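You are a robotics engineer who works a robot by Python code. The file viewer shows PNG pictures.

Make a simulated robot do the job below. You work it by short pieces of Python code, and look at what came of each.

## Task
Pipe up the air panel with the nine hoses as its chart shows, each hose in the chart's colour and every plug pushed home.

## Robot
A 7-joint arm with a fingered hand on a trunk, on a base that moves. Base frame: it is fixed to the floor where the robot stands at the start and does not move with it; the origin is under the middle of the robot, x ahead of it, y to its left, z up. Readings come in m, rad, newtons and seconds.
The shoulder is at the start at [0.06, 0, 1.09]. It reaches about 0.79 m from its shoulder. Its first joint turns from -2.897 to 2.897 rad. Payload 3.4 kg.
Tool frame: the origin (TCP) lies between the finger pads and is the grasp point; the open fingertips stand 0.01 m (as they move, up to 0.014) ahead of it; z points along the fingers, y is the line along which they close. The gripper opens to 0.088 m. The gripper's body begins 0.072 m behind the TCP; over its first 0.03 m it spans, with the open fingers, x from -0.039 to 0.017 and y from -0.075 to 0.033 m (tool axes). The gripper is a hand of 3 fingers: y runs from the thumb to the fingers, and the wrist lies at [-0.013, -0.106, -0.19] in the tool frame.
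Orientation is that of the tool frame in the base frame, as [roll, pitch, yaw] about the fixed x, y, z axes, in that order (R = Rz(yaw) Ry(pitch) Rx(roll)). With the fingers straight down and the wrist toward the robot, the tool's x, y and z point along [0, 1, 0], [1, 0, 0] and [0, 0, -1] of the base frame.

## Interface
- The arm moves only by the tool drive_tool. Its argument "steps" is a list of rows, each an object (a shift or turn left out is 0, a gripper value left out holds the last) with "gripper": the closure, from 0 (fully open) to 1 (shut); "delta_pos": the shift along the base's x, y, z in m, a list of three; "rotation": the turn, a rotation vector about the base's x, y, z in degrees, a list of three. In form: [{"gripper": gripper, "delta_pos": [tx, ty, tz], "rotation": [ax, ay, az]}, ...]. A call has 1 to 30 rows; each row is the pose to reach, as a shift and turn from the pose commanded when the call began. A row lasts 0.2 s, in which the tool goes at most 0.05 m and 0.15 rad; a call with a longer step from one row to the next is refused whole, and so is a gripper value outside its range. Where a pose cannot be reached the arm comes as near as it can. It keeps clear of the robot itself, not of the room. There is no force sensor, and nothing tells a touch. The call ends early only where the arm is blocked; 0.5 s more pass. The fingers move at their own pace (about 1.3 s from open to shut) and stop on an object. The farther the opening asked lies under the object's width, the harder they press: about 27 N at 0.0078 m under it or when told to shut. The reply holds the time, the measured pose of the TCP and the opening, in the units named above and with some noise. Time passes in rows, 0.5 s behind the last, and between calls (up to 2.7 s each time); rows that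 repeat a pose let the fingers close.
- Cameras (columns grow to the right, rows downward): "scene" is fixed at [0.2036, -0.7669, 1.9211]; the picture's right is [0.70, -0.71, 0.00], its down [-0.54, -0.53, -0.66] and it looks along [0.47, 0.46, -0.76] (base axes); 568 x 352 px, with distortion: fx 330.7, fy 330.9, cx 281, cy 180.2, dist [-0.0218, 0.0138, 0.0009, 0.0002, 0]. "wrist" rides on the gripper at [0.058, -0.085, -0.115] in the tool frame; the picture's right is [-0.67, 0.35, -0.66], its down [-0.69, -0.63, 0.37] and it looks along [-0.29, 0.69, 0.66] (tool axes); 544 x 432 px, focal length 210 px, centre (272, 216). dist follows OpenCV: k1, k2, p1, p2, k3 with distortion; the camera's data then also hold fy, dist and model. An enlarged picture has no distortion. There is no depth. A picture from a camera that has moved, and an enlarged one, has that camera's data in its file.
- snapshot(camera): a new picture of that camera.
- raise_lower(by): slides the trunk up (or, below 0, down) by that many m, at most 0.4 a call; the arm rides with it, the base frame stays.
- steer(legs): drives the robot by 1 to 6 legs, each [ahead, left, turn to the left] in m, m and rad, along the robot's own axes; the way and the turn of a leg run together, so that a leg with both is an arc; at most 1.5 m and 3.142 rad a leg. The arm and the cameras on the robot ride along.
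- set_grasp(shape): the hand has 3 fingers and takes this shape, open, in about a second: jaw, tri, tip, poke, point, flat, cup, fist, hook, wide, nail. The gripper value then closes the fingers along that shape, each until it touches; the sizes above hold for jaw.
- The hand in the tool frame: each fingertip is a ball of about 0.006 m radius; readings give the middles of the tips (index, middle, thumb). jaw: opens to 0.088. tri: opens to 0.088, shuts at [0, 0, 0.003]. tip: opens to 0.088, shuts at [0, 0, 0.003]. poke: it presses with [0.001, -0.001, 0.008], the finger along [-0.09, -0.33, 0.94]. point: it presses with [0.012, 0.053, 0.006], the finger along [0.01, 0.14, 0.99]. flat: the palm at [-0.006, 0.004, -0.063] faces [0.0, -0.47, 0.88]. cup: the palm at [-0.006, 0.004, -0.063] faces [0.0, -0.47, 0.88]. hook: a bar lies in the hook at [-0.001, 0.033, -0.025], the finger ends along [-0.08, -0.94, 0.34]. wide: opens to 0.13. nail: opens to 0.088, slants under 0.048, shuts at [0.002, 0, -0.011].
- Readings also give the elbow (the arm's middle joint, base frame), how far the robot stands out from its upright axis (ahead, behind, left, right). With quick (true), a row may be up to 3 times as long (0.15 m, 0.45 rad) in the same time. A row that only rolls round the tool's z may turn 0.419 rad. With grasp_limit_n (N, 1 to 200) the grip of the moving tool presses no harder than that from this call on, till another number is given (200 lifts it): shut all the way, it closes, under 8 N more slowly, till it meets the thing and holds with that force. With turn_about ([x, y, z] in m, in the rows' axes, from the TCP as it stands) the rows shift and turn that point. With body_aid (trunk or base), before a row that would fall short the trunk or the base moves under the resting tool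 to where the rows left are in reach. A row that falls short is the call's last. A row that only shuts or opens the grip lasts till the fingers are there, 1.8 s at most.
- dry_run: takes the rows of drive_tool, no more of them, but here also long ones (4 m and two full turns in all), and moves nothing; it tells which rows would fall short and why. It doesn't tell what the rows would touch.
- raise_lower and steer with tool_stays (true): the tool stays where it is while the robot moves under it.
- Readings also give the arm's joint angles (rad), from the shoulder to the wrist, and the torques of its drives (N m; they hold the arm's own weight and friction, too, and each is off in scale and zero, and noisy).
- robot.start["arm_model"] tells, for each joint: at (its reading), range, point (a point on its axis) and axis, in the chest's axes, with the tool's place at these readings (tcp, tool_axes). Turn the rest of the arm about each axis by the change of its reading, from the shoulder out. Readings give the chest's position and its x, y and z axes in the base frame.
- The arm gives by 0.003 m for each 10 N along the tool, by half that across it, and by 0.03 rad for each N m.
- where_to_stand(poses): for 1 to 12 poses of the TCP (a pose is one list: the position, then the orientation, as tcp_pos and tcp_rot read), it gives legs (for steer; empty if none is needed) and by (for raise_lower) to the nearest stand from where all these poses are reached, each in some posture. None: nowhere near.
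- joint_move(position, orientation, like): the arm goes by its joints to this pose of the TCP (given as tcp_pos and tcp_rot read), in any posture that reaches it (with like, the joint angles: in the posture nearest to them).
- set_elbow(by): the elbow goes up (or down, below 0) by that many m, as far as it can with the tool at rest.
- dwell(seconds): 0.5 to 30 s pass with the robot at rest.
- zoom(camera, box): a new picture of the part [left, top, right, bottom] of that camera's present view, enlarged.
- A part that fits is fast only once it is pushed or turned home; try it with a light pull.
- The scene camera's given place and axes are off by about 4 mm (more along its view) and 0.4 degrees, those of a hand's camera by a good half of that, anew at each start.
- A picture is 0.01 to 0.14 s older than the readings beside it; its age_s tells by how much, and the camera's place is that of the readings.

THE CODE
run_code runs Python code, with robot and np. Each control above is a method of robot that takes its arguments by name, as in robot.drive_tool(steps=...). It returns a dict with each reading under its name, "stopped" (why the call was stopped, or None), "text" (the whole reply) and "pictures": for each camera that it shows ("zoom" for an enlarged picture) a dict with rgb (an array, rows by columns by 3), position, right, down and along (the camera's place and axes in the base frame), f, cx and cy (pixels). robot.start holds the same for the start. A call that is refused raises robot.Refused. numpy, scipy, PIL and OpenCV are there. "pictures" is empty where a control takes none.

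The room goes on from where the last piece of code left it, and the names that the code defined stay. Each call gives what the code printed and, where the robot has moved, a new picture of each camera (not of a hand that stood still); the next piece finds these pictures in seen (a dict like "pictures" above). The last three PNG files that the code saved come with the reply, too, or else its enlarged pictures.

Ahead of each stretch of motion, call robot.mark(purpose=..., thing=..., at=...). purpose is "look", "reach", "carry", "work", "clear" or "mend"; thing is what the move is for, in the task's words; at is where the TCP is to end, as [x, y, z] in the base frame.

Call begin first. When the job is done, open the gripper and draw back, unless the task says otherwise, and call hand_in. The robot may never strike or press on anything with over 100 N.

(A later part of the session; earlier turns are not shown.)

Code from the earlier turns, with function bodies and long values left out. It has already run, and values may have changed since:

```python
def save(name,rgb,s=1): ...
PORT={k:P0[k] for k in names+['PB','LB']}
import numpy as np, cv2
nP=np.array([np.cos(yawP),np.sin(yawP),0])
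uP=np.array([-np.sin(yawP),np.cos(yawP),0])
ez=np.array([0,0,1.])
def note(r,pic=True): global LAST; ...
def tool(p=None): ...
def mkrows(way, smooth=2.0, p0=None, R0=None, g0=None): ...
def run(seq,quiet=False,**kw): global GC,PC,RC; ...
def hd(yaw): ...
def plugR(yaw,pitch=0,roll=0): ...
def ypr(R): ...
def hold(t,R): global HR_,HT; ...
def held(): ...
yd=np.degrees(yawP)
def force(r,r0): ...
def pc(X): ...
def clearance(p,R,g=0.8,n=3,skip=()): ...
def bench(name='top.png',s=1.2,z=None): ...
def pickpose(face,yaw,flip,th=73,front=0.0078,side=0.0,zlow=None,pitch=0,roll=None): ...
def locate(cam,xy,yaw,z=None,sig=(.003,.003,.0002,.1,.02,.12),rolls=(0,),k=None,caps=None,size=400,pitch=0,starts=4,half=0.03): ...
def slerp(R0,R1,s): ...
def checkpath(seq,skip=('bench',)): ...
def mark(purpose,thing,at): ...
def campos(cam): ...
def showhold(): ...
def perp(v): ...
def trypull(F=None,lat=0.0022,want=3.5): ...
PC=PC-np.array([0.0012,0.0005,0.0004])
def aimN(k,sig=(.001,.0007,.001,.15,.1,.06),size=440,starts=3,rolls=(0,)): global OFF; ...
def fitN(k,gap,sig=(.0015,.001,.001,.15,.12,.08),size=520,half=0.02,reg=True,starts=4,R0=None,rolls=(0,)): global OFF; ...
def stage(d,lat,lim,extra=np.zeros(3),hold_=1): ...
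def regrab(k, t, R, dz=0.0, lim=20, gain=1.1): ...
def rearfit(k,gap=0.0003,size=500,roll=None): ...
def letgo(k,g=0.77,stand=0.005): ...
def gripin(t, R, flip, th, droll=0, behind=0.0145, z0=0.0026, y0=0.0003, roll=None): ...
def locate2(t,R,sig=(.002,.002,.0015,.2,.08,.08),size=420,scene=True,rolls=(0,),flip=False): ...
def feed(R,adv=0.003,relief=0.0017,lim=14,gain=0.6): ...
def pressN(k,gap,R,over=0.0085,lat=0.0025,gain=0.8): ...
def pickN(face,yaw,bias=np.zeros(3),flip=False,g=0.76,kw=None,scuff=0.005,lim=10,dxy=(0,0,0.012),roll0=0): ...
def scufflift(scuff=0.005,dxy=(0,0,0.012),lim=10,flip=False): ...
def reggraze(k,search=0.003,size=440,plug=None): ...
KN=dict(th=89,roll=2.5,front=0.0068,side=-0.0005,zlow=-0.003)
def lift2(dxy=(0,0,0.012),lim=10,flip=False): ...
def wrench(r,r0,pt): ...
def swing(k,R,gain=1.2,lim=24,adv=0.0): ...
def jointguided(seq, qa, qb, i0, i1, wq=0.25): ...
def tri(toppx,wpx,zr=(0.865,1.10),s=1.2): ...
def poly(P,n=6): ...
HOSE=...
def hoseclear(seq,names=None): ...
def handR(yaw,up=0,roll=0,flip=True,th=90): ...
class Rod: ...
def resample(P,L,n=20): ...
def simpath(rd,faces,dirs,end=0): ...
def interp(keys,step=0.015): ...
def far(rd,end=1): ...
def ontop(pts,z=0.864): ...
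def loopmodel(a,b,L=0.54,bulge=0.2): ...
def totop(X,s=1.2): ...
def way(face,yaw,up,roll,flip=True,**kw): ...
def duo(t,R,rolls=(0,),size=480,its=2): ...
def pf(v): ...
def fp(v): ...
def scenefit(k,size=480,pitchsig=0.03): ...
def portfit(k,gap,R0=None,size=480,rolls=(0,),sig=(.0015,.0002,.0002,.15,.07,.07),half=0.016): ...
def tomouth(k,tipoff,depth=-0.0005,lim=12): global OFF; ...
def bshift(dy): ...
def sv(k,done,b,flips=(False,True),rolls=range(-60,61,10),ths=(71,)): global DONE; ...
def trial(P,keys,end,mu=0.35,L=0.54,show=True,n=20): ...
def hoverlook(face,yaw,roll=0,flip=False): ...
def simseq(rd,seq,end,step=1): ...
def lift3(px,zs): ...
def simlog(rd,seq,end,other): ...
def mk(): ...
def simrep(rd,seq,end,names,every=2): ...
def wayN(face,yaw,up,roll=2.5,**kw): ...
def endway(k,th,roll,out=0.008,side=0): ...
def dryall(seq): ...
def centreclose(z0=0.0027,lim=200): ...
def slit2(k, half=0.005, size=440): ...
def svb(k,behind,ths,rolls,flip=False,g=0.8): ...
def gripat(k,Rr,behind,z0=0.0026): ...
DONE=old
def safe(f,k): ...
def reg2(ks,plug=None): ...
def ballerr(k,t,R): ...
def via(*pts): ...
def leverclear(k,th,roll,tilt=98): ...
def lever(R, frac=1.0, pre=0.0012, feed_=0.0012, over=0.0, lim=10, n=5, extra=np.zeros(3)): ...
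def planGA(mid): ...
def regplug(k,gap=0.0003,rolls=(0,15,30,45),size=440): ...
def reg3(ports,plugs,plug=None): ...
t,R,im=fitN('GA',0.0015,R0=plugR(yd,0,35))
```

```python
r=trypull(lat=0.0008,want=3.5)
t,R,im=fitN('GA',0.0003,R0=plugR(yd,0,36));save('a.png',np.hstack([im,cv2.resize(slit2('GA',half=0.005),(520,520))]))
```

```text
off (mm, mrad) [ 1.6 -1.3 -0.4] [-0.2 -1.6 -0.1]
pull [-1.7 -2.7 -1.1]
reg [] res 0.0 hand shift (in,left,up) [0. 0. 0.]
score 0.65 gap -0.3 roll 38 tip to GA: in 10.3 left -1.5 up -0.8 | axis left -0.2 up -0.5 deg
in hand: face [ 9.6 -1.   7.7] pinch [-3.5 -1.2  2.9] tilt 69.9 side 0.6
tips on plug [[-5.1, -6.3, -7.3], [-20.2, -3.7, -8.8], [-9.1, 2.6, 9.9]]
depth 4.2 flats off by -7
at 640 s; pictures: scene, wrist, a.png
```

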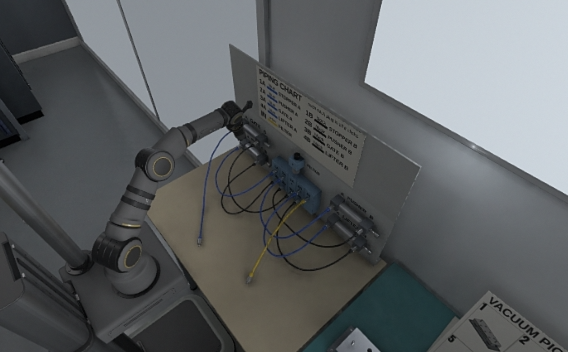

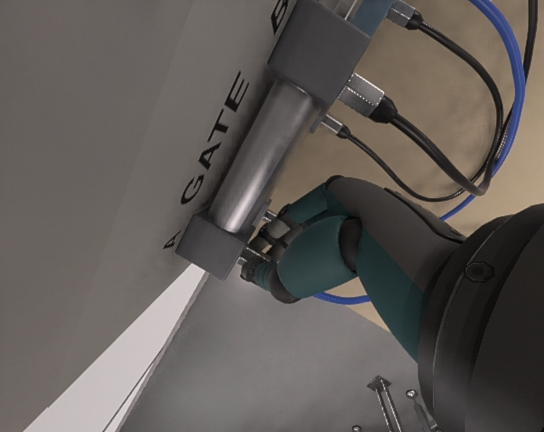

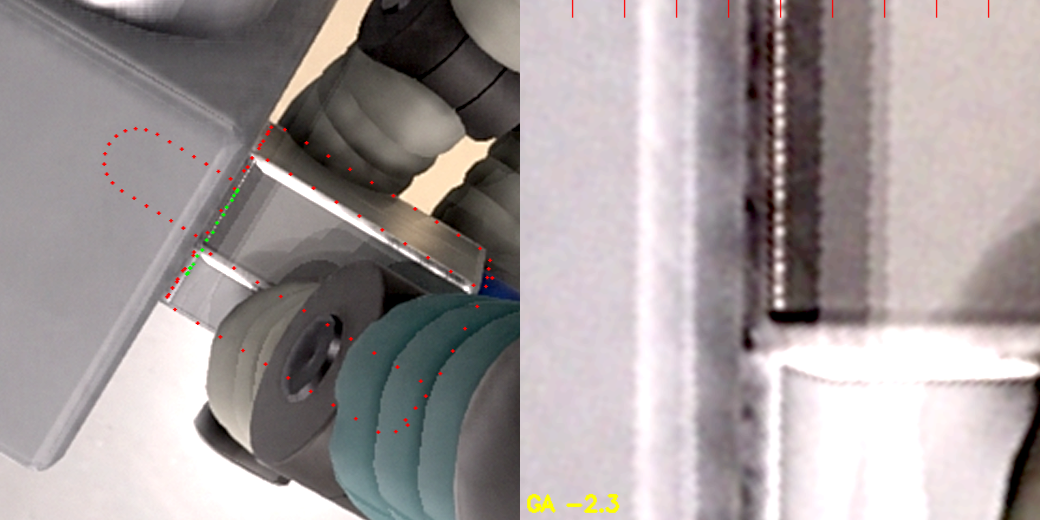

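```python
r=letgo('GA',stand=0.003);OFF=np.zeros(3)
save('a.png',np.hstack([slit2(k) for k in ['GA','GB','SA']]));bench('top.png')
```

```text
off (mm, mrad) [-0.4 -0.8 -1.9] [1.2 1.5 0.2]
at 641 s; pictures: scene, wrist, a.png, top.png
```

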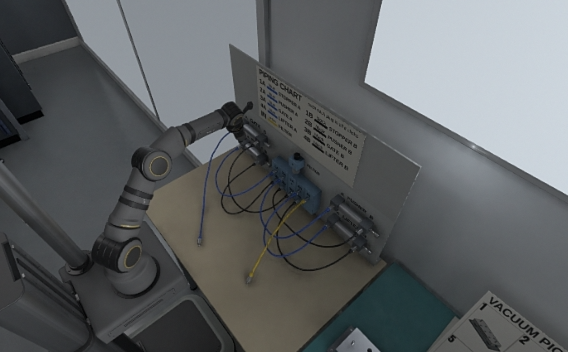

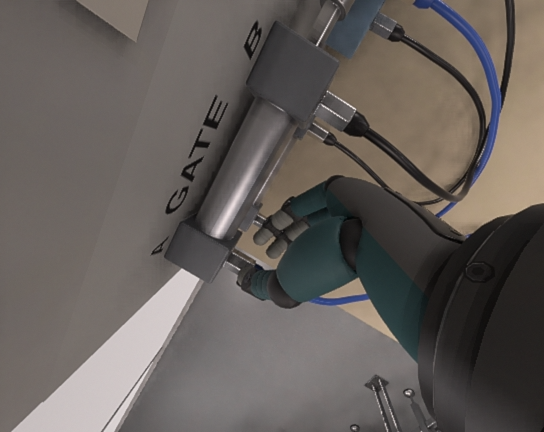

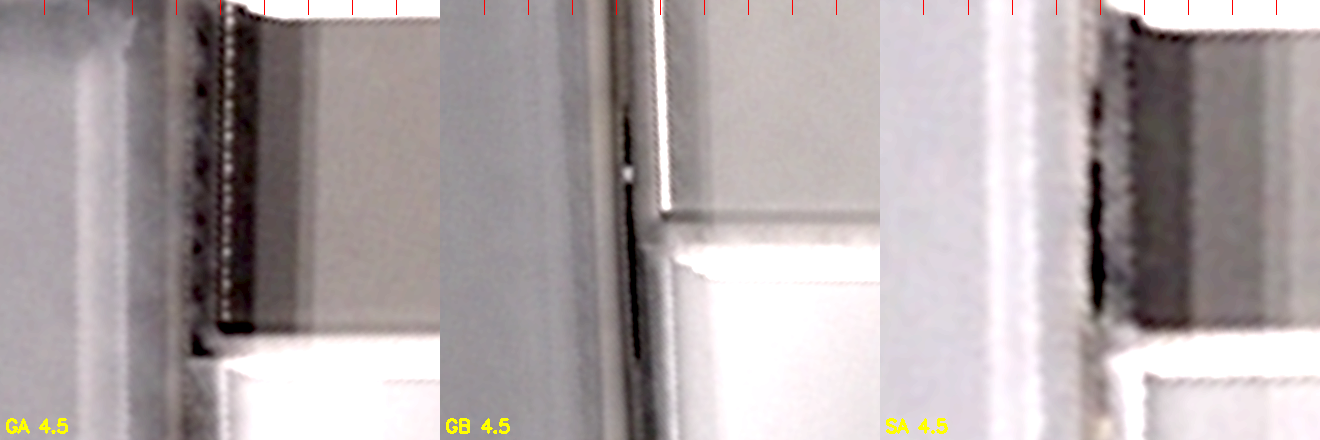

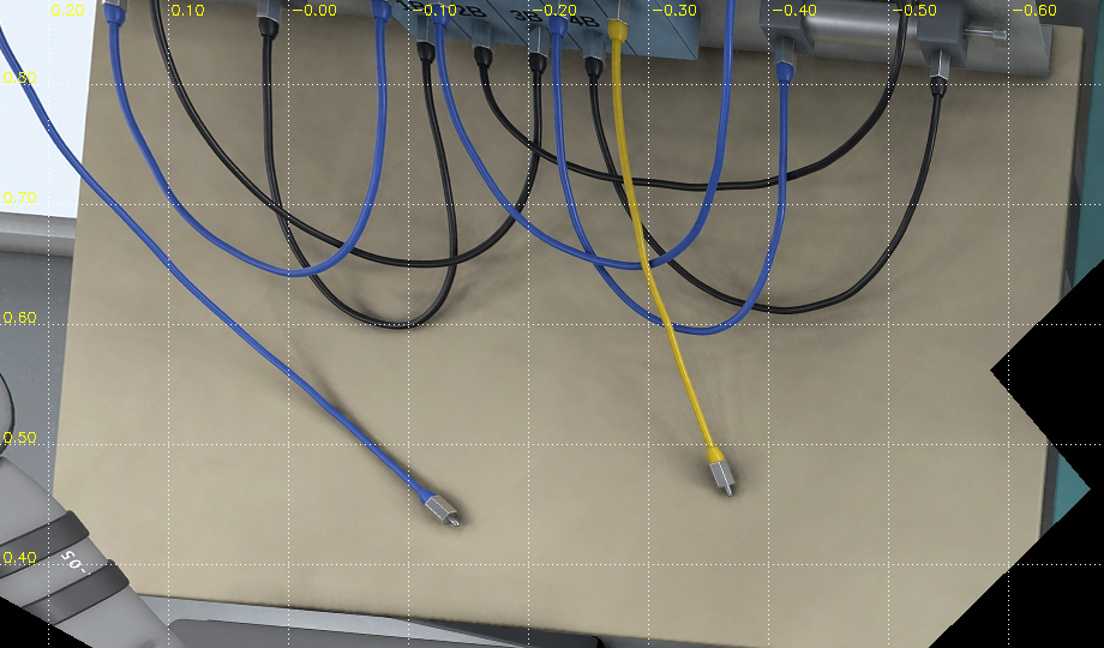

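```python
DONE.append('GA')
t,R,im=locate('scene',np.array([0.445,-0.128]),-132,rolls=(0,20,40));print(t,ypr(R));save('a.png',im)
face=t.copy();yaw=ypr(R)[0];rl=ypr(R)[2]
HOSE['B4']=poly([PORT['GA'],PORT['GA']-0.05*nP,[0.73,0.075,1.025],[0.66,0.055,0.965],[0.58,0.005,0.9],[0.52,-0.05,0.872],face-0.03*hd(yaw)],6)
pg,Rg=pickpose(face,yaw,False,**dict(KN,front=0.0085))
Rmid=pickpose(face,-50,False,**KN)[1]
W=[dict(p=PC-0.018*nP-0.022*perp(RC[:,2]),R=RC,v=0.02,g=0.77),dict(p=np.array([0.70,0.0,1.09]),R=slerp(RC,Rmid,0.4),v=0.04,w=0.12),dict(p=np.array([0.56,-0.07,1.02]),R=Rmid,v=0.04,w=0.12),dict(p=pg+np.array([0.015,0.0,0.075]),R=slerp(Rmid,Rg,0.92),v=0.035,w=0.13),dict(p=pg+0.035*ez,R=Rg,v=0.02,g=0.76)]
seq=mkrows(W);print(len(seq),dryall(seq+[(pg,Rg,0.76)]),hoseclear(seq[2:]),hoseclear(seq));checkpath(seq)
```

```text
scene face [ 0.4386 -0.1354  0.8676] ypr [-133.8    0.     8.4] score 0.61
[ 0.4386 -0.1354  0.8676] [-133.8    0.     8.4]
26 every row is in reach (0.0173, 1, 'finger', 'K3') (0.0173, 3, 'finger', 'K3')
26 rows; least clearance (0, ('finger-Gbarrel', 13.8)) every row is in reach
at 641 s; pictures: scene, wrist, a.png
```

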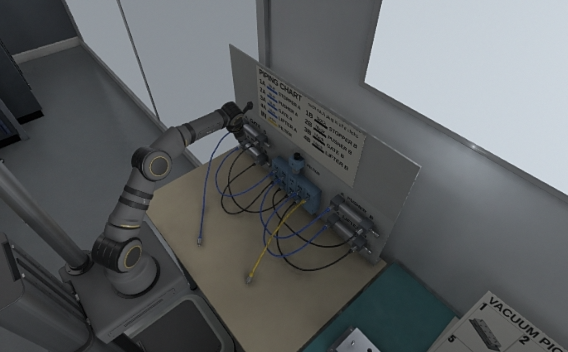

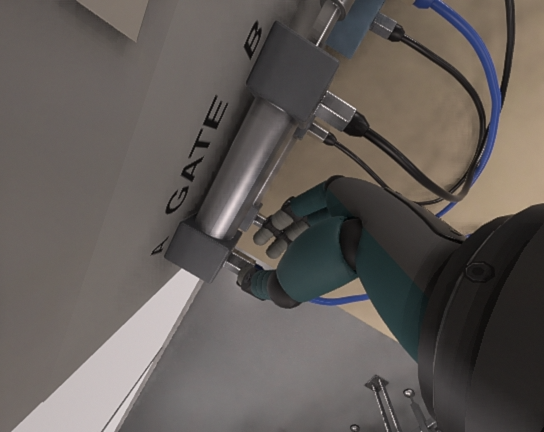

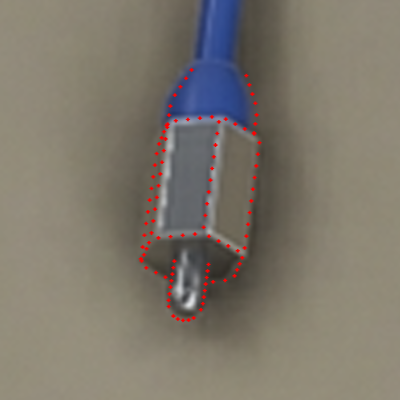

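```python
for th in (69,72,75):
    for roll in (-25,-18,-12,-6,0,8): leverclear('3A',th,roll,tilt=95)
```

```text
3A 69 -25 ['thumb-plug2A -4', 'thumb-plug2A -8', 'thumb-plug2A -4', 'thumb-plug2A 0', 'thumb-plug2A 0'] reach 0.523
3A 69 -18 ['thumb-plug2A -2', 'thumb-plug2A -4', 'thumb-plug2A -0', 'thumb-plug2A 5', 'thumb-plug2A 5'] reach 0.521
3A 69 -12 ['thumb-plug2A 1', 'thumb-plug2A -1', 'thumb-plug2A 4', 'thumb-plug2A 7', 'thumb-plug2A 7'] reach 0.520
3A 69 -6 ['finger-hose4A 1', 'finger-plug4A -1', 'finger-plug4A 3', 'finger-plug4A 7', 'finger-plug4A 6'] reach 0.519
3A 69 0 ['finger-hose4A -2', 'finger-hose4A -2', 'finger-plug4A 0', 'finger-plug4A 4', 'finger-plug4A 2'] reach 0.519
3A 69 8 ['finger-plug4A -7', 'finger-plug4A -7', 'finger-hose4A -3', 'finger-plug4A -1', 'finger-plug4A -3'] reach 0.519
3A 72 -25 ['thumb-plug2A -5', 'thumb-plug2A -7', 'thumb-plug2A -3', 'thumb-plug2A 1', 'cam-Grod -5'] reach 0.533
3A 72 -18 ['thumb-plug2A -2', 'thumb-plug2A -3', 'thumb-plug2A 1', 'thumb-plug2A 5', 'thumb-plug2A 5'] reach 0.531
3A 72 -12 ['thumb-plug2A 1', 'thumb-plug2A 1', 'thumb-plug2A 5', 'thumb-plug2A 7', 'thumb-plug2A 7'] reach 0.530
3A 72 -6 ['finger-plug4A 3', 'finger-plug4A 0', 'finger-plug4A 4', 'finger-plug4A 8', 'finger-plug4A 7'] reach 0.529
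3A 72 0 ['finger-plug4A -1', 'finger-plug4A -2', 'finger-plug4A 1', 'finger-plug4A 4', 'finger-plug4A 3'] reach 0.529
3A 72 8 ['finger-plug4A -6', 'finger-plug4A -6', 'finger-plug4A -3', 'finger-plug4A -1', 'finger-plug4A -2'] reach 0.529
3A 75 -25 ['thumb-plug2A -5', 'thumb-plug2A -6', 'cam-Grod -4', 'cam-Grod -4', 'cam-Grod -6'] reach 0.543
3A 75 -18 ['thumb-plug2A -1', 'thumb-plug2A -2', 'thumb-plug2A 2', 'thumb-plug2A 6', 'cam-plate 3'] reach 0.541
3A 75 -12 ['thumb-plug2A 2', 'thumb-plug2A 2', 'thumb-plug2A 6', 'thumb-plug2A 7', 'cam-plate 3'] reach 0.539
3A 75 -6 ['finger-plug4A 4', 'finger-plug4A 2', 'finger-plug4A 5', 'finger-plug4A 8', 'cam-plate 3'] reach 0.539
3A 75 0 ['finger-plug4A 1', 'finger-plug4A -1', 'finger-plug4A 2', 'finger-plug4A 5', 'cam-plate 3'] reach 0.538
3A 75 8 ['finger-plug4A -5', 'finger-plug4A -5', 'finger-plug4A -3', 'finger-plug4A -0', 'finger-plug4A -1'] reach 0.539
at 641 s; pictures: none, as the robot has not moved
```

```python
KP=dict(KN,front=0.0092,th=88)
pg,Rg=pickpose(face,yaw,False,**KP)
W=[dict(p=PC-0.02*nP-0.02*perp(RC[:,2]),R=RC,v=0.02,g=0.77),dict(p=np.array([0.71,0.005,1.10]),R=slerp(RC,Rmid,0.4),v=0.04,w=0.12),dict(p=np.array([0.56,-0.07,1.025]),R=Rmid,v=0.04,w=0.12),dict(p=pg+np.array([0.015,0.0,0.075]),R=slerp(Rmid,Rg,0.92),v=0.035,w=0.13),dict(p=pg+0.035*ez,R=Rg,v=0.02,g=0.76)]
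seq=mkrows(W);print(len(seq),dryall(seq+[(pg,Rg,0.76)]),hoseclear(seq))
if checkpath(seq):
    mark('reach','free plug of the GATE A hose',pg)
    r=run(seq+[seq[-1]],grasp_limit_n=200,quiet=True);print(r['stopped'],r['joint angles'])
    t2,y2,r2,bias,im=hoverlook(face,yaw,roll=8);save('a.png',im);print(t2,y2,r2)
```

```text
26 every row is in reach (0.0214, 3, 'finger', 'K3')
26 rows; least clearance (0, ('finger-Gbarrel', 14.1)) every row is in reach
 off (mm, mrad) [ 1.2 -0.5 -0.4] [ 3.4 -0.7  1.4]
None [-1.056, 0.827, -1.292, 2.211, 0.895, 1.559, 2.997]
wrist face [ 0.4397 -0.1356  0.8675] ypr [-133.6   -0.2    2.1] score 0.51
bias [ 1.2 -0.5 -0.4] face diff [ 1.  -0.2 -0.1]
[ 0.4397 -0.1356  0.8675] -133.6 2.1
at 647 s; pictures: scene, wrist, a.png
```

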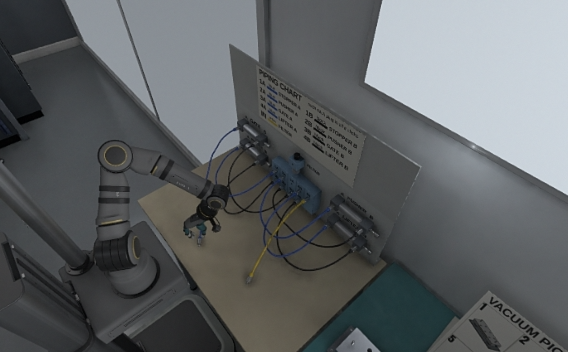

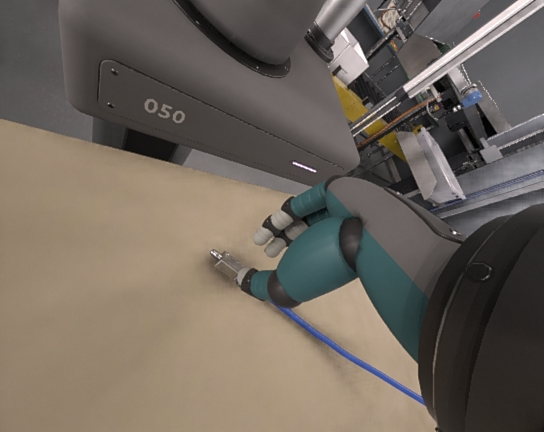

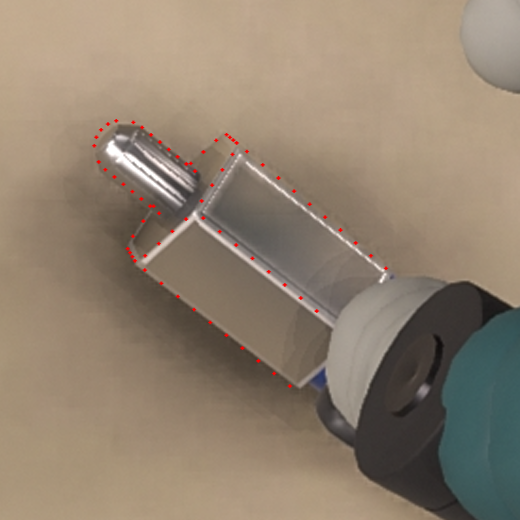

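```python
t,R,im=pickN(t2,y2,bias=bias*0.9,kw=KP);hold(t,R);showhold();print(LAST['fingertips'],LAST['joint angles']);save('a.png',im)
```

```text
off (mm, mrad) [-1.4 -1.2  0.6] [5.4 1.  0. ]
open 0.0118
score 0.56 [ 0.4379 -0.1366  0.8673] [-129.6   -2.1  -16.6]
in hand: face [13.9 -2.2  2.4] pinch [-0.  -1.2  2.4] tilt 90.1 side -4.0
tips on plug [[-10.1, -11.1, -1.2], [-23.6, -9.4, -1.0], [-12.9, 12.1, 0.8]]
depth 2.4 flats off by -11
in hand: face [13.9 -2.2  2.4] pinch [-0.  -1.2  2.4] tilt 90.1 side -4.0
[[0.0046, 0.0096, 0.0032], [-0.009, 0.0089, 0.003], [0.0002, -0.0134, 0.002]] [-0.983, 0.894, -1.176, 2.21, 0.972, 1.496, 2.951]
at 649 s; pictures: scene, wrist, a.png
```

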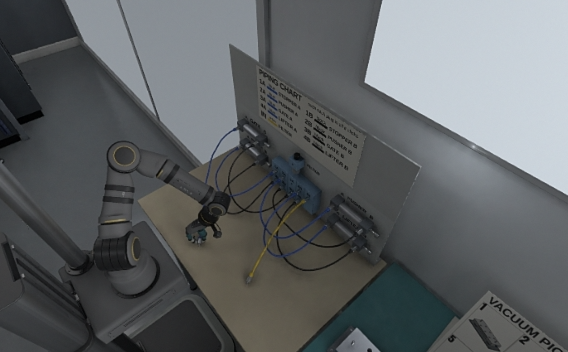

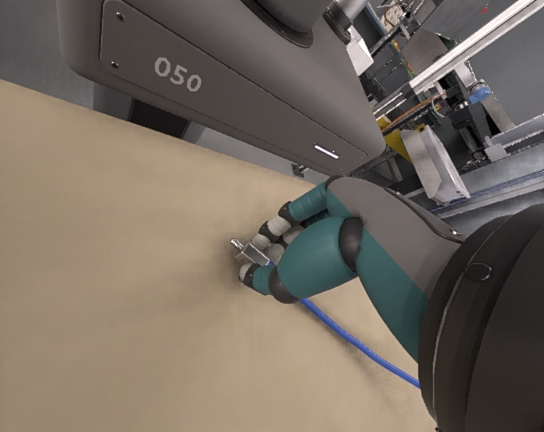

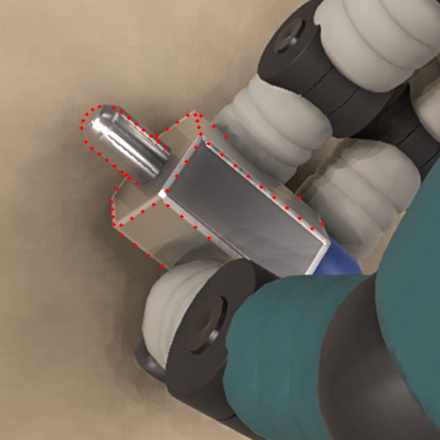

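```python
mark('carry','blue hose plug to valve port 3A',PORT['3A']-0.03*nP)
t,R,im=lift2(dxy=(0.004,-0.002,0.012));showhold();save('a.png',im);print(LAST['joint angles'])
```

```text
off (mm, mrad) [-0.1 -1.3 -0.3] [ 3.3 -1.4 -2.5]
open 0.0097 [[0.0054, 0.0084, 0.004], [-0.0091, 0.0102, 0.0031], [0.0002, -0.0134, 0.002]]
score 0.59 [ 0.4432 -0.1389  0.8893] [-129.9   -1.6  -15.2]
in hand: face [14.  -2.4  2.6] pinch [ 0.1 -1.5  2.5] tilt 89.6 side -3.9
tips on plug [[-9.6, -10.5, -2.6], [-24.2, -11.4, -1.8], [-13.3, 11.5, 0.3]]
depth 1.8 flats off by -12
in hand: face [14.3 -2.8  1.9] pinch [ 0.3 -1.9  1.8] tilt 89.6 side -3.9
[-1.012, 0.85, -1.239, 2.196, 0.918, 1.536, 2.985]
at 651 s; pictures: scene, wrist, a.png
```

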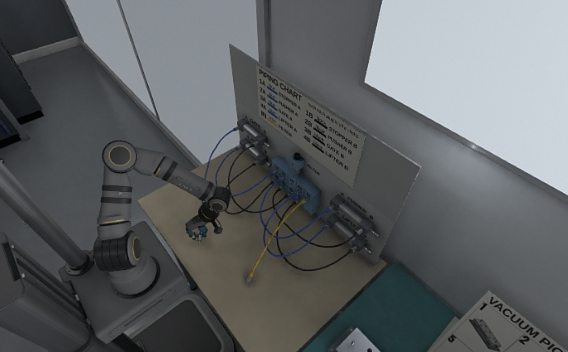

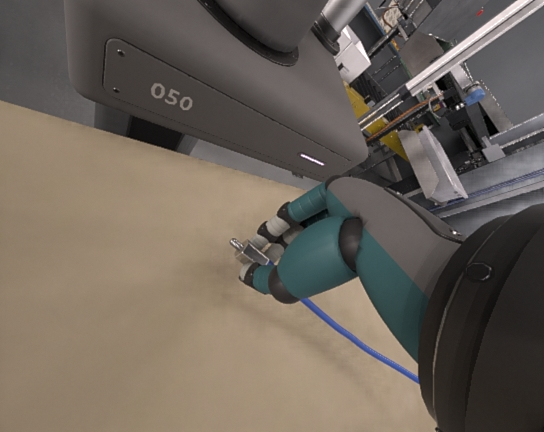

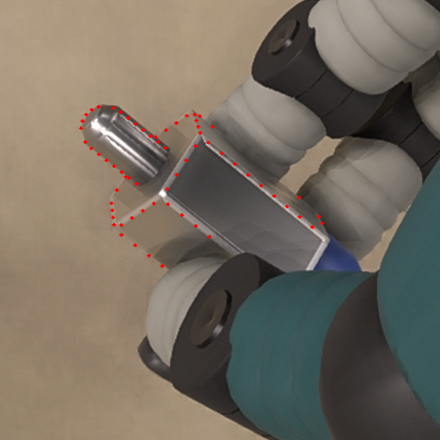

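```python
t,R=held()
W=[wayN((0.458,-0.155,0.92),-116,3,0,v=0.016,w=0.07),wayN((0.51,-0.20,0.985),-82,6,-3,v=0.028,w=0.1),wayN((0.60,-0.245,1.03),-42,10,-6,v=0.032,w=0.1),wayN((0.70,-0.246,1.03),-12,14,-9,v=0.032,w=0.1)]
ew=endway('3A',74,-9,out=0.006);ew[0]['p']=ew[0]['p']+0.006*ez
seq=mkrows(W+ew);print(len(seq),hoseclear(seq,['K1','K3','B3','B1','B2','K2','Y']));checkpath(seq)
P0=np.vstack([HOSE['B4'][:-6],[t-0.03*R[:,0],t]])
rd=Rod(resample(P0,0.545,20)[0],0.545,0.14,0.6,0.35);rd.clamp(0,PORT['GA'],nP);simrep(rd,seq,1,['B2','K1','K3','B3'],every=3);print(rd.X.round(3).tolist())
```

```text
at home [('finger-valve', 3.4), ('finger-plug4A', 4.9), ('thumb-valve', 8.8)] reach 0.530
31 (0.0067, 30, 'thumb', 'B3')
31 rows; least clearance (30, ('finger-plug4A', 7.6)) every row is in reach
0 [ 0.444 -0.139  0.892] ([0.835, 0.076, 1.051], -5) ['B2 +0.095']
3 [ 0.453 -0.149  0.91 ] ([0.835, 0.076, 1.051], -5) ['B2 +0.096']
6 [ 0.47  -0.166  0.936] ([0.835, 0.076, 1.051], -5) ['B2 +0.098']
9 [ 0.496 -0.188  0.967] ([0.835, 0.076, 1.051], -5) ['B2 +0.099']
12 [ 0.527 -0.209  0.994] ([0.835, 0.076, 1.051], -5) ['B2 +0.099']
15 [ 0.565 -0.228  1.012] ([0.835, 0.076, 1.051], -5) ['B2 +0.100']
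18 [ 0.605 -0.244  1.029] ([0.835, 0.076, 1.051], -5) ['B2 +0.103']
21 [ 0.66  -0.246  1.03 ] ([0.835, 0.076, 1.051], -5) ['B2 +0.098', 'K1 +0.100', 'B3 +0.071']
24 [ 0.72  -0.244  1.02 ] ([0.835, 0.076, 1.051], -5) ['B2 +0.075', 'K1 +0.079', 'K3 +0.021', 'B3 +0.038']
27 [ 0.773 -0.24   0.992] ([0.835, 0.076, 1.051], -5) ['B2 +0.030', 'K1 +0.053', 'K3 -0.013', 'B3 -0.006']
30 [ 0.791 -0.241  0.981] ([0.835, 0.076, 1.051], -5) ['B2 +0.008', 'K1 +0.041', 'K3 -0.026', 'B3 -0.024']
[[0.835, 0.076, 1.051], [0.805, 0.079, 1.05], [0.777, 0.078, 1.046], [0.751, 0.07, 1.035], [0.729, 0.059, 1.021], [0.71, 0.043, 1.006], [0.695, 0.025, 0.991], [0.682, 0.004, 0.976], [0.672, -0.019, 0.963], [0.665, -0.045, 0.951], [0.66, -0.071, 0.943], [0.659, -0.099, 0.937], [0.661, -0.128, 0.934], [0.667, -0.156, 0.935], [0.677, -0.182, 0.939], [0.692, -0.206, 0.946], [0.712, -0.225, 0.955], [0.735, -0.237, 0.964], [0.762, -0.242, 0.973], [0.791, -0.242, 0.981]]
at 651 s; pictures: scene, wrist
```

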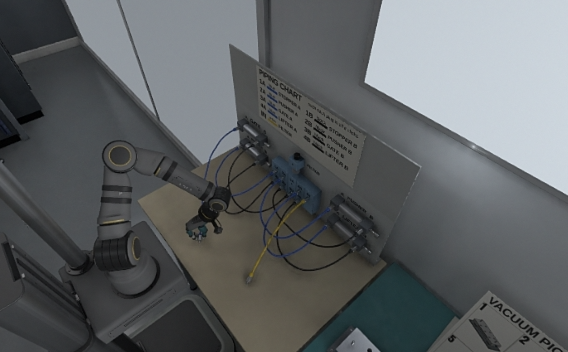

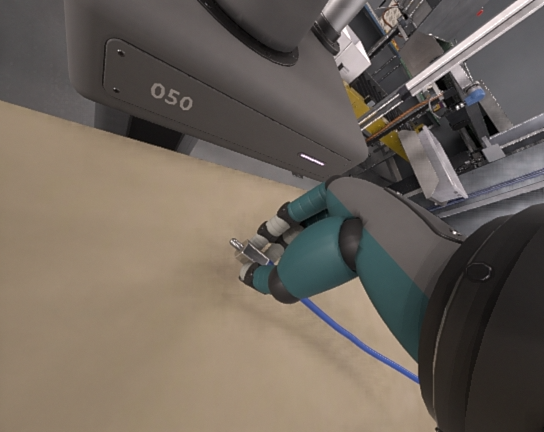

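```python
W=[wayN((0.458,-0.155,0.92),-116,3,0,v=0.018,w=0.08),wayN((0.51,-0.20,0.985),-82,6,-3,v=0.03,w=0.11),wayN((0.60,-0.245,1.03),-42,10,-6,v=0.032,w=0.11),wayN((0.70,-0.246,1.03),-12,14,-9,v=0.032,w=0.1)]
seq=mkrows(W+ew);print(len(seq))
if checkpath(seq):
    mark('carry','blue hose plug to valve port 3A',seq[-1][0])
    r=run(seq+[seq[-1]],grasp_limit_n=18,quiet=True);print(r['stopped'],r['opening'],r['fingertips'],r['joint angles']);REF=LAST
    t,R,im=aimN('3A');save('a.png',im);print(ballerr('3A',t,R)*1e3, fp(np.array(LAST['tcp_pos'])-PC)*1e3)
```

```text
29
29 rows; least clearance (28, ('finger-plug4A', 7.6)) every row is in reach
 off (mm, mrad) [-0.9 -1.7  0.2] [-1.6  0.8 -0.3]
None 0.0071 [[0.0063, 0.0078, 0.0037], [-0.0089, 0.0081, 0.0032], [0.0, -0.0114, 0.0023]] [-0.654, 1.054, -0.977, 1.203, -0.026, 0.958, 1.768]
reg [('F', 0.84)] res 0.0 hand shift (in,left,up) [ 0.3  0.  -0.1]
score 0.56 roll -28 slide 0.1
in hand: face [14.4 -2.1  2.9] pinch [ 0.4 -1.6  2.8] tilt 89.5 side -2.3
tip to 3A: in -6.1 left -2.6 up -0.0 | axis left 4.7 up 14.9 deg
tips on plug [[-8.5, -9.6, 0.8], [-23.7, -9.2, 1.1], [-14.1, 9.8, -1.2]]
depth 2.8 flats off by -12
[-8.5089 -2.7718 -0.6794] [ 0.1167 -2.1737 -1.2092]
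at 657 s; pictures: scene, wrist, a.png
```

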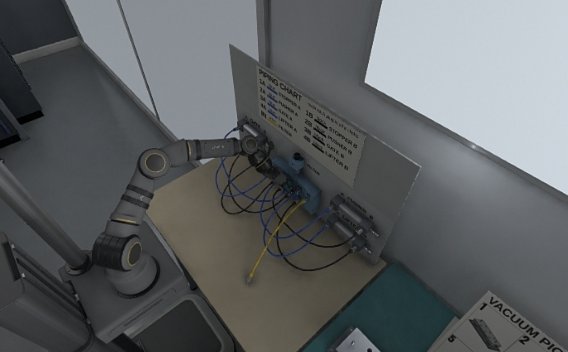

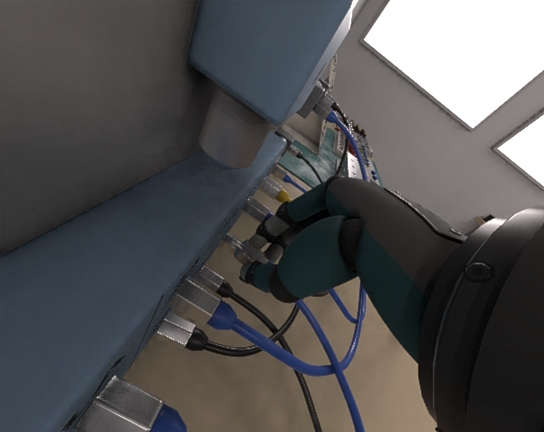

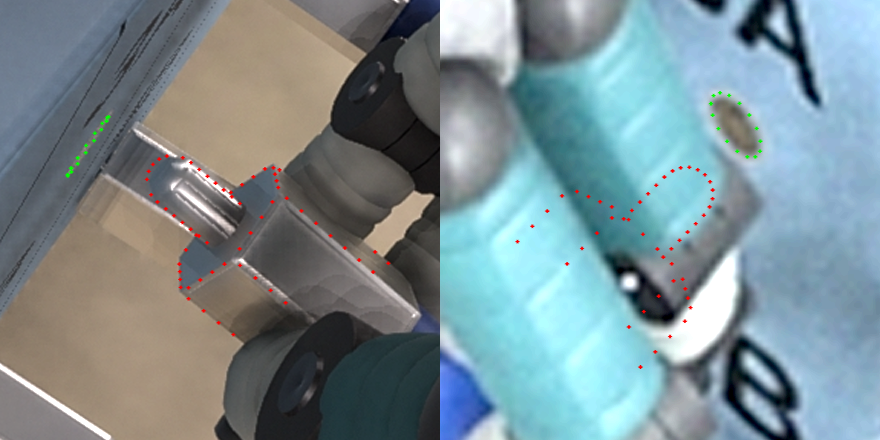

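```python
t0,R0_=held()
e,ims=reg3(['3A','F'],['2A','1A'],plug=(t0,R0_));save('a.png',np.vstack([np.hstack(ims[:2]),np.hstack(ims[2:])]));print(ballerr('3A',t0+e,R0_)*1e3)
save('b.png',np.hstack([slit2(k) for k in ['2A','2B','3B']]))
```

```text
3A rim 0.43 shift [ 0.2  0.3 -0.2]
F rim 0.33 shift [ 0.3  0.  -0.5]
2A score 0.65 shift [-0.2  0.4 -0.2] dir [-0.02 -0.43 -0.9 ] [-5.1 -0.4 47.3]
1A score 0.43 shift [ 0.3  0.4 -0. ] dir [-0.03 -0.07 -1.  ] [-5.8  0.2 21.9]
hand shift [ 0.2  0.2 -0.4]
[-8.5779 -2.5801 -1.0476]
at 657 s; pictures: a.png, b.png
```

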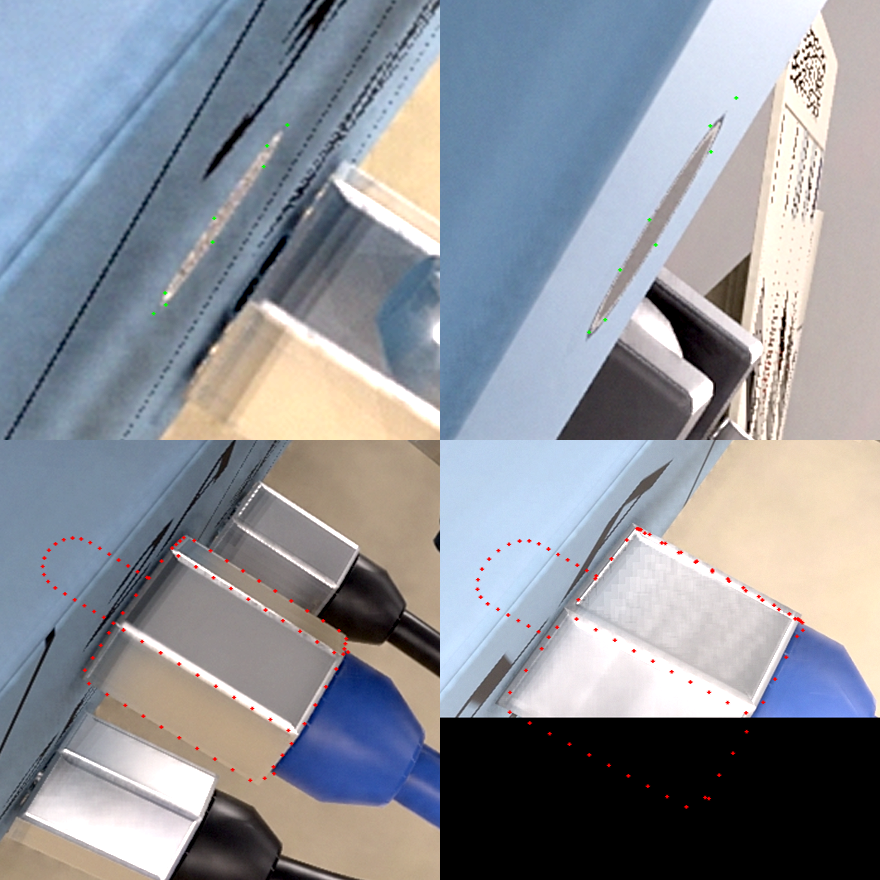

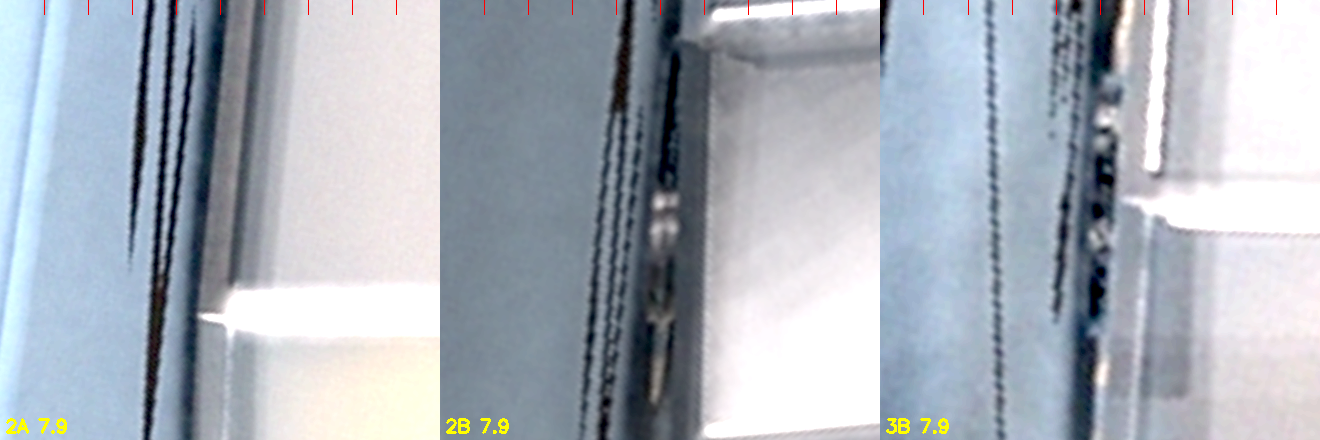

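```python
err=ballerr('3A',t0+e,R0_);OFF=e
mark('work','blue hose plug into valve port 3A',PC+0.02*nP)
lat=-pf(np.array([0,err[1],err[2]]));dd=-err[0]-0.0039;p0=PC.copy()
r=run([(p0+lat+f*dd*nP,RC,1.0) for f in (0.55,1,1)],grasp_limit_n=12,quiet=True);print('force',force(r,REF),r['fingertips'],fp(np.array(LAST['tcp_pos'])-PC)*1e3)
t,R,im=aimN('3A');t0,R0_=held()
e,ims=reg3(['3A','F'],['2A'],plug=(t0,R0_));save('a.png',np.hstack([im[:,:440]]+ims[:2]));print(ballerr('3A',t0+e,R0_)*1e3)
```

```text
off (mm, mrad) [-0.5 -0.9 -0.3] [-2.3  1.2 -1. ]
force [-0.1  0.   0.3] [[0.0054, 0.0092, 0.0043], [-0.0094, 0.0075, 0.0013], [0.0026, -0.012, 0.0013]] [ 1.2424 -1.1292 -0.9569]
reg [] res 0.0 hand shift (in,left,up) [0. 0. 0.]
score 0.53 roll -29 slide -0.1
in hand: face [14.9  0.1  3.2] pinch [ 1.  -1.4  2.7] tilt 87.7 side 5.9
tip to 3A: in -0.8 left -2.9 up 0.7 | axis left -3.8 up 14.4 deg
tips on plug [[-8.5, -10.2, -0.0], [-23.5, -9.7, 2.3], [-13.6, 10.8, -0.1]]
depth 2.6 flats off by -9
3A rim 0.39 shift [ 3.1  0.4 -0.4]
F rim 0.35 shift [ 2.3 -0.1  1.5]
2A score 0.65 shift [-0.4 -0.3  0.2] dir [-0.06 -0.44 -0.9 ] [-5.2 -0.5 46.7]
hand shift [2.  1.1 1.3]
[-1.1925 -1.6305  1.3952]
at 658 s; pictures: scene, wrist, a.png
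```

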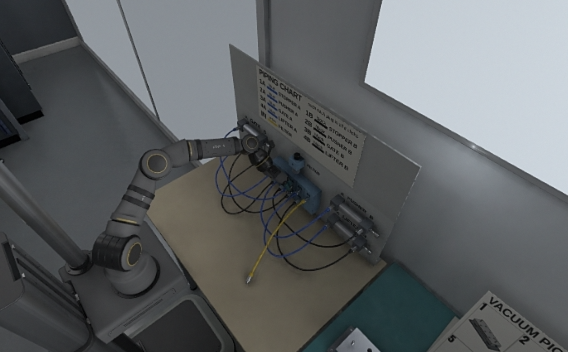

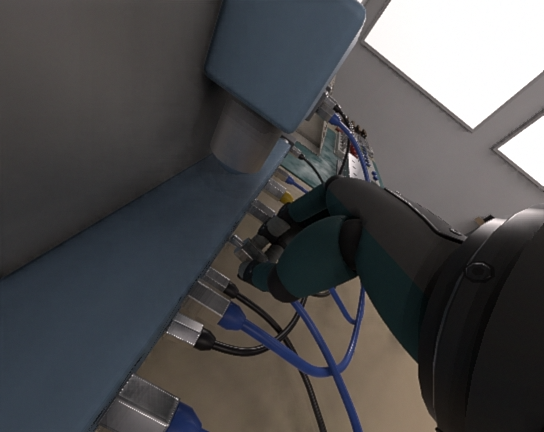

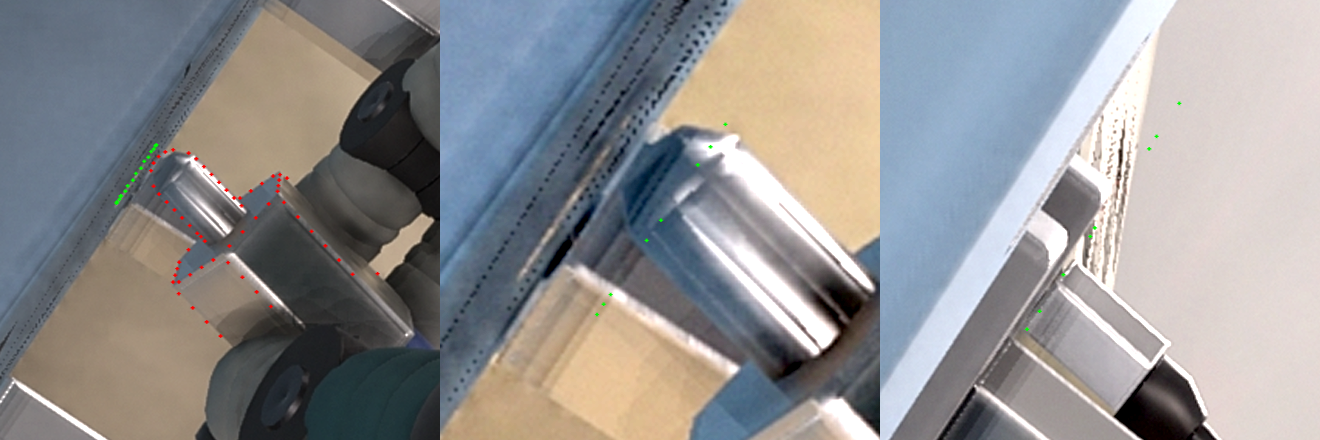

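```python
def reg3(ports,plugs,plug=None,search=0.0012):
    A=[];b=[];ims=[]
    for k in ports+plugs:
        if k in ports: e,im=reggraze(k,size=440,plug=plug,search=search);d=PORT[k]-campos('wrist');L=np.linalg.norm(d);d/=L;w=1/(0.0002+0.002*L)
        else: e,d,L,im=regplug(k,gap=0.0007 if k in('1B','2B','3B','4B') else 0.0003);w=1/(0.0004+0.002*L)
        Pm=np.eye(3)-np.outer(d,d);A.append(Pm*w);b.append(Pm@e*w);ims.append(im)
    A.append(np.eye(3)/0.0015);b.append(np.zeros(3));e=np.linalg.lstsq(np.vstack(A),np.concatenate(b),rcond=None)[0];print('hand shift',(fp(e)*1e3).round(1));return e,ims
e,ims=reg3(['3A'],['2A','1A','2B'],plug=(t0,R0_),search=0.0009);save('a.png',np.hstack(ims[:3]));print(ballerr('3A',t0+e,R0_)*1e3)
```

```text
3A rim 0.35 shift [ 0.1 -0.3  0.3]
2A score 0.65 shift [-0.4 -0.3  0.2] dir [-0.06 -0.44 -0.9 ] [-5.2 -0.5 46.7]
1A score 0.44 shift [-0.3 -0.2  0. ] dir [-0.07 -0.09 -0.99] [-4.8 -0.1 20.2]
2B score 0.64 shift [-0.4  0.9 -0.3] dir [-0.04 -0.32 -0.95] [-1.6  1.  32.8]
hand shift [-0.2  0.1  0.6]
[-3.3569 -2.5848  0.615 ]
at 658 s; pictures: a.png
```

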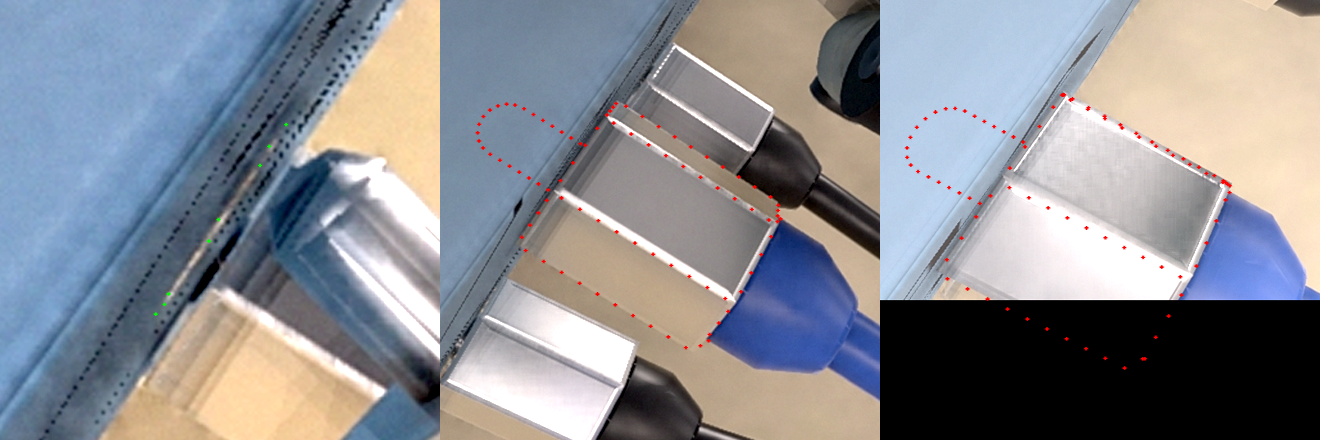

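```python
OFF=e;p0=PC.copy();lat=pf(np.array([0,0.0026,-0.0003]))
r=run([(p0+lat+d*nP,RC,1.0) for d in (0.0,0.0012,0.0028,0.004,0.004)],quiet=True);print('force',force(r,REF),r['fingertips'],fp(np.array(r['tcp_pos'])-PC)*1e3)
tt,RR=held()
t,R,im=fitN('3A',0.0075,R0=RR,sig=(.0015,.001,.001,.1,.08,.06),reg=False);save('a.png',np.hstack([im,cv2.resize(slit2('3A',half=0.008),(520,520))]));print(ballerr('3A',t,R)*1e3)
```

```text
off (mm, mrad) [-0.1 -2.7 -1. ] [-3.   1.9 -0. ]
force [1.9 0.2 1.5] [[0.0054, 0.0092, 0.0043], [-0.009, 0.0077, 0.0028], [0.0012, -0.0123, 0.002]] [-0.5517 -1.4262 -0.2569]
score 0.57 gap 6.6 roll -27 tip to 3A: in 3.2 left -1.0 up -1.5 | axis left -1.8 up 12.2 deg
in hand: face [14.  -0.8  3.6] pinch [ 0.1 -1.7  2.6] tilt 85.9 side 3.7
tips on plug [[-7.9, -10.6, 0.3], [-22.4, -9.9, 0.7], [-13.6, 10.7, -0.9]]
depth 2.6 flats off by -12
[ 0.7097 -0.9341 -1.9928]
at 659 s; pictures: scene, wrist, a.png
```

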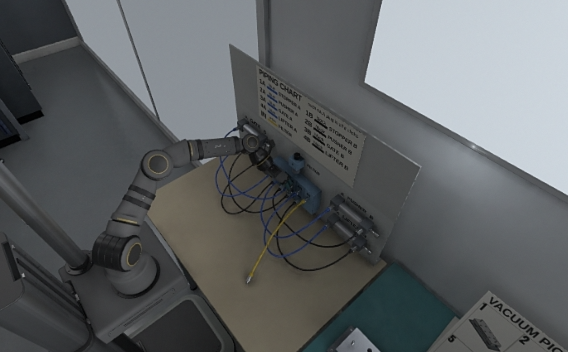

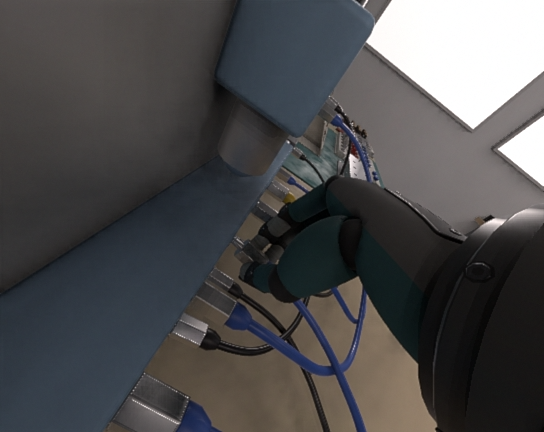

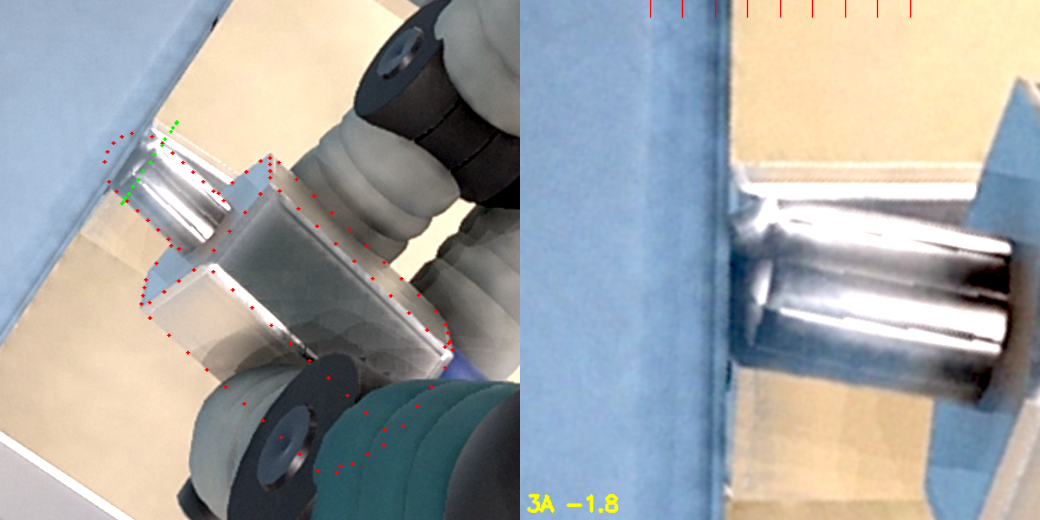

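```python
OFF=np.zeros(3)
r=lever(R,frac=0.85,pre=0.001,feed_=0.0016,lim=10,extra=-0.0003*ez)
t,R,im=fitN('3A',0.006,R0=plugR(yd,-5,-27),reg=False);save('a.png',np.hstack([im,cv2.resize(slit2('3A',half=0.008),(520,520))]));print(clearance(PC,RC,0.87,4))
```

```text
hand moves [ 2.1 -0.6  3.5]
 off (mm, mrad) [-1.3 -2.8 -1.9] [-0.9  3.4  0.5]
force [3.  1.3 4.4] [[0.0054, 0.0092, 0.0043], [-0.01, 0.008, 0.0028], [0.0, -0.0133, 0.0019]]
score 0.56 gap 6.1 roll -28 tip to 3A: in 3.8 left -1.2 up -0.3 | axis left -1.6 up 8.1 deg
in hand: face [13.5 -1.4  4.1] pinch [-0.3 -2.1  2.1] tilt 81.9 side 2.9
tips on plug [[-7.4, -11.1, 0.4], [-22.9, -10.8, -0.4], [-14.3, 11.1, -1.4]]
depth 2.2 flats off by -11
[('thumb-plug2A', 7.6), ('finger-valve', 7.8), ('finger-plug4A', 8.0), ('finger-hose4A', 11.8)]
at 661 s; pictures: scene, wrist, a.png
```

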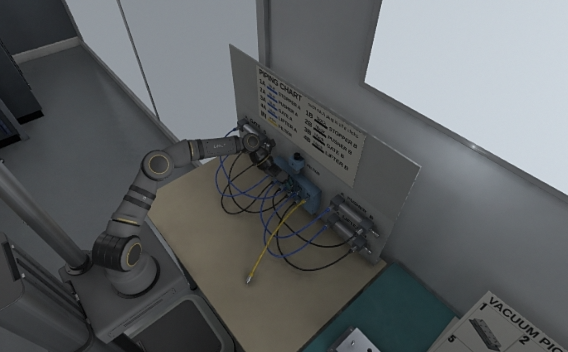

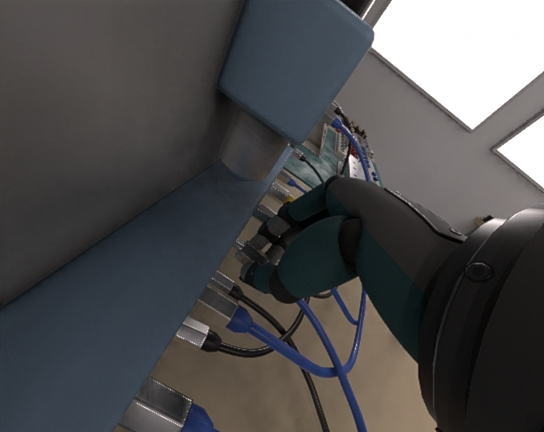

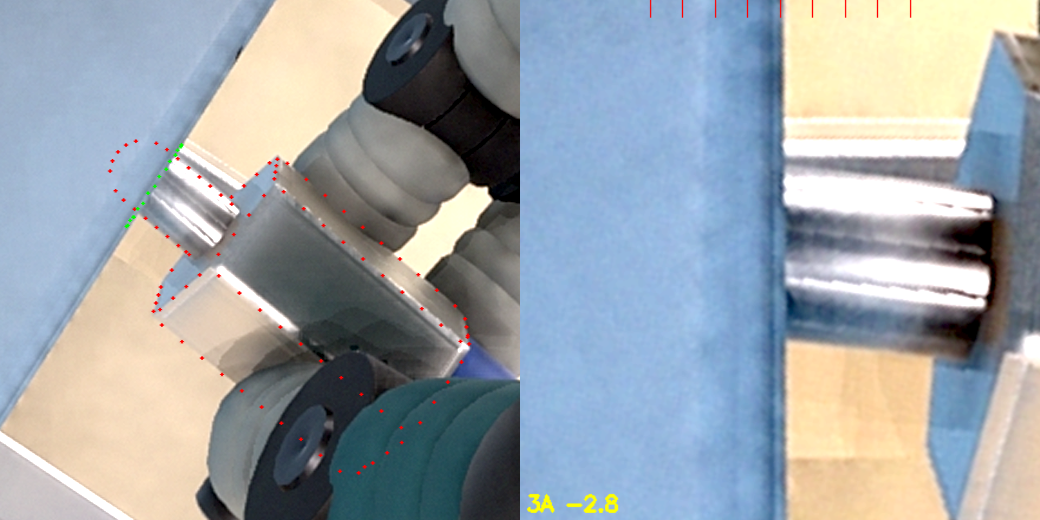

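```python
r=lever(R,frac=0.6,pre=0,feed_=0.0014,lim=8,n=3,extra=-0.0003*uP)
t,R,im=fitN('3A',0.005,R0=plugR(yd,-3,-28),reg=False);save('a.png',np.hstack([im,cv2.resize(slit2('3A',half=0.008),(520,520))]));print(clearance(PC,RC,0.87,4))
```

```text
hand moves [ 1.2 -0.7  1.7]
 off (mm, mrad) [-0.9 -1.6 -1.1] [-2.5  3.3 -2.3]
force [3.6 1.1 3.3] [[0.0054, 0.0092, 0.0043], [-0.0087, 0.0092, 0.0033], [-0.0015, -0.013, 0.0018]]
score 0.59 gap 5.3 roll -29 tip to 3A: in 4.7 left -0.6 up -0.3 | axis left -0.5 up 3.8 deg
in hand: face [12.3 -1.5  5.6] pinch [-1.4 -1.7  2.6] tilt 77.8 side 1.0
tips on plug [[-6.8, -10.7, 1.5], [-20.8, -11.3, -0.4], [-14.5, 11.2, -1.0]]
depth 2.9 flats off by -10
[('finger-valve', 6.6), ('finger-plug4A', 7.7), ('thumb-plug2A', 8.4), ('finger-hose4A', 11.7)]
at 662 s; pictures: scene, wrist, a.png
```

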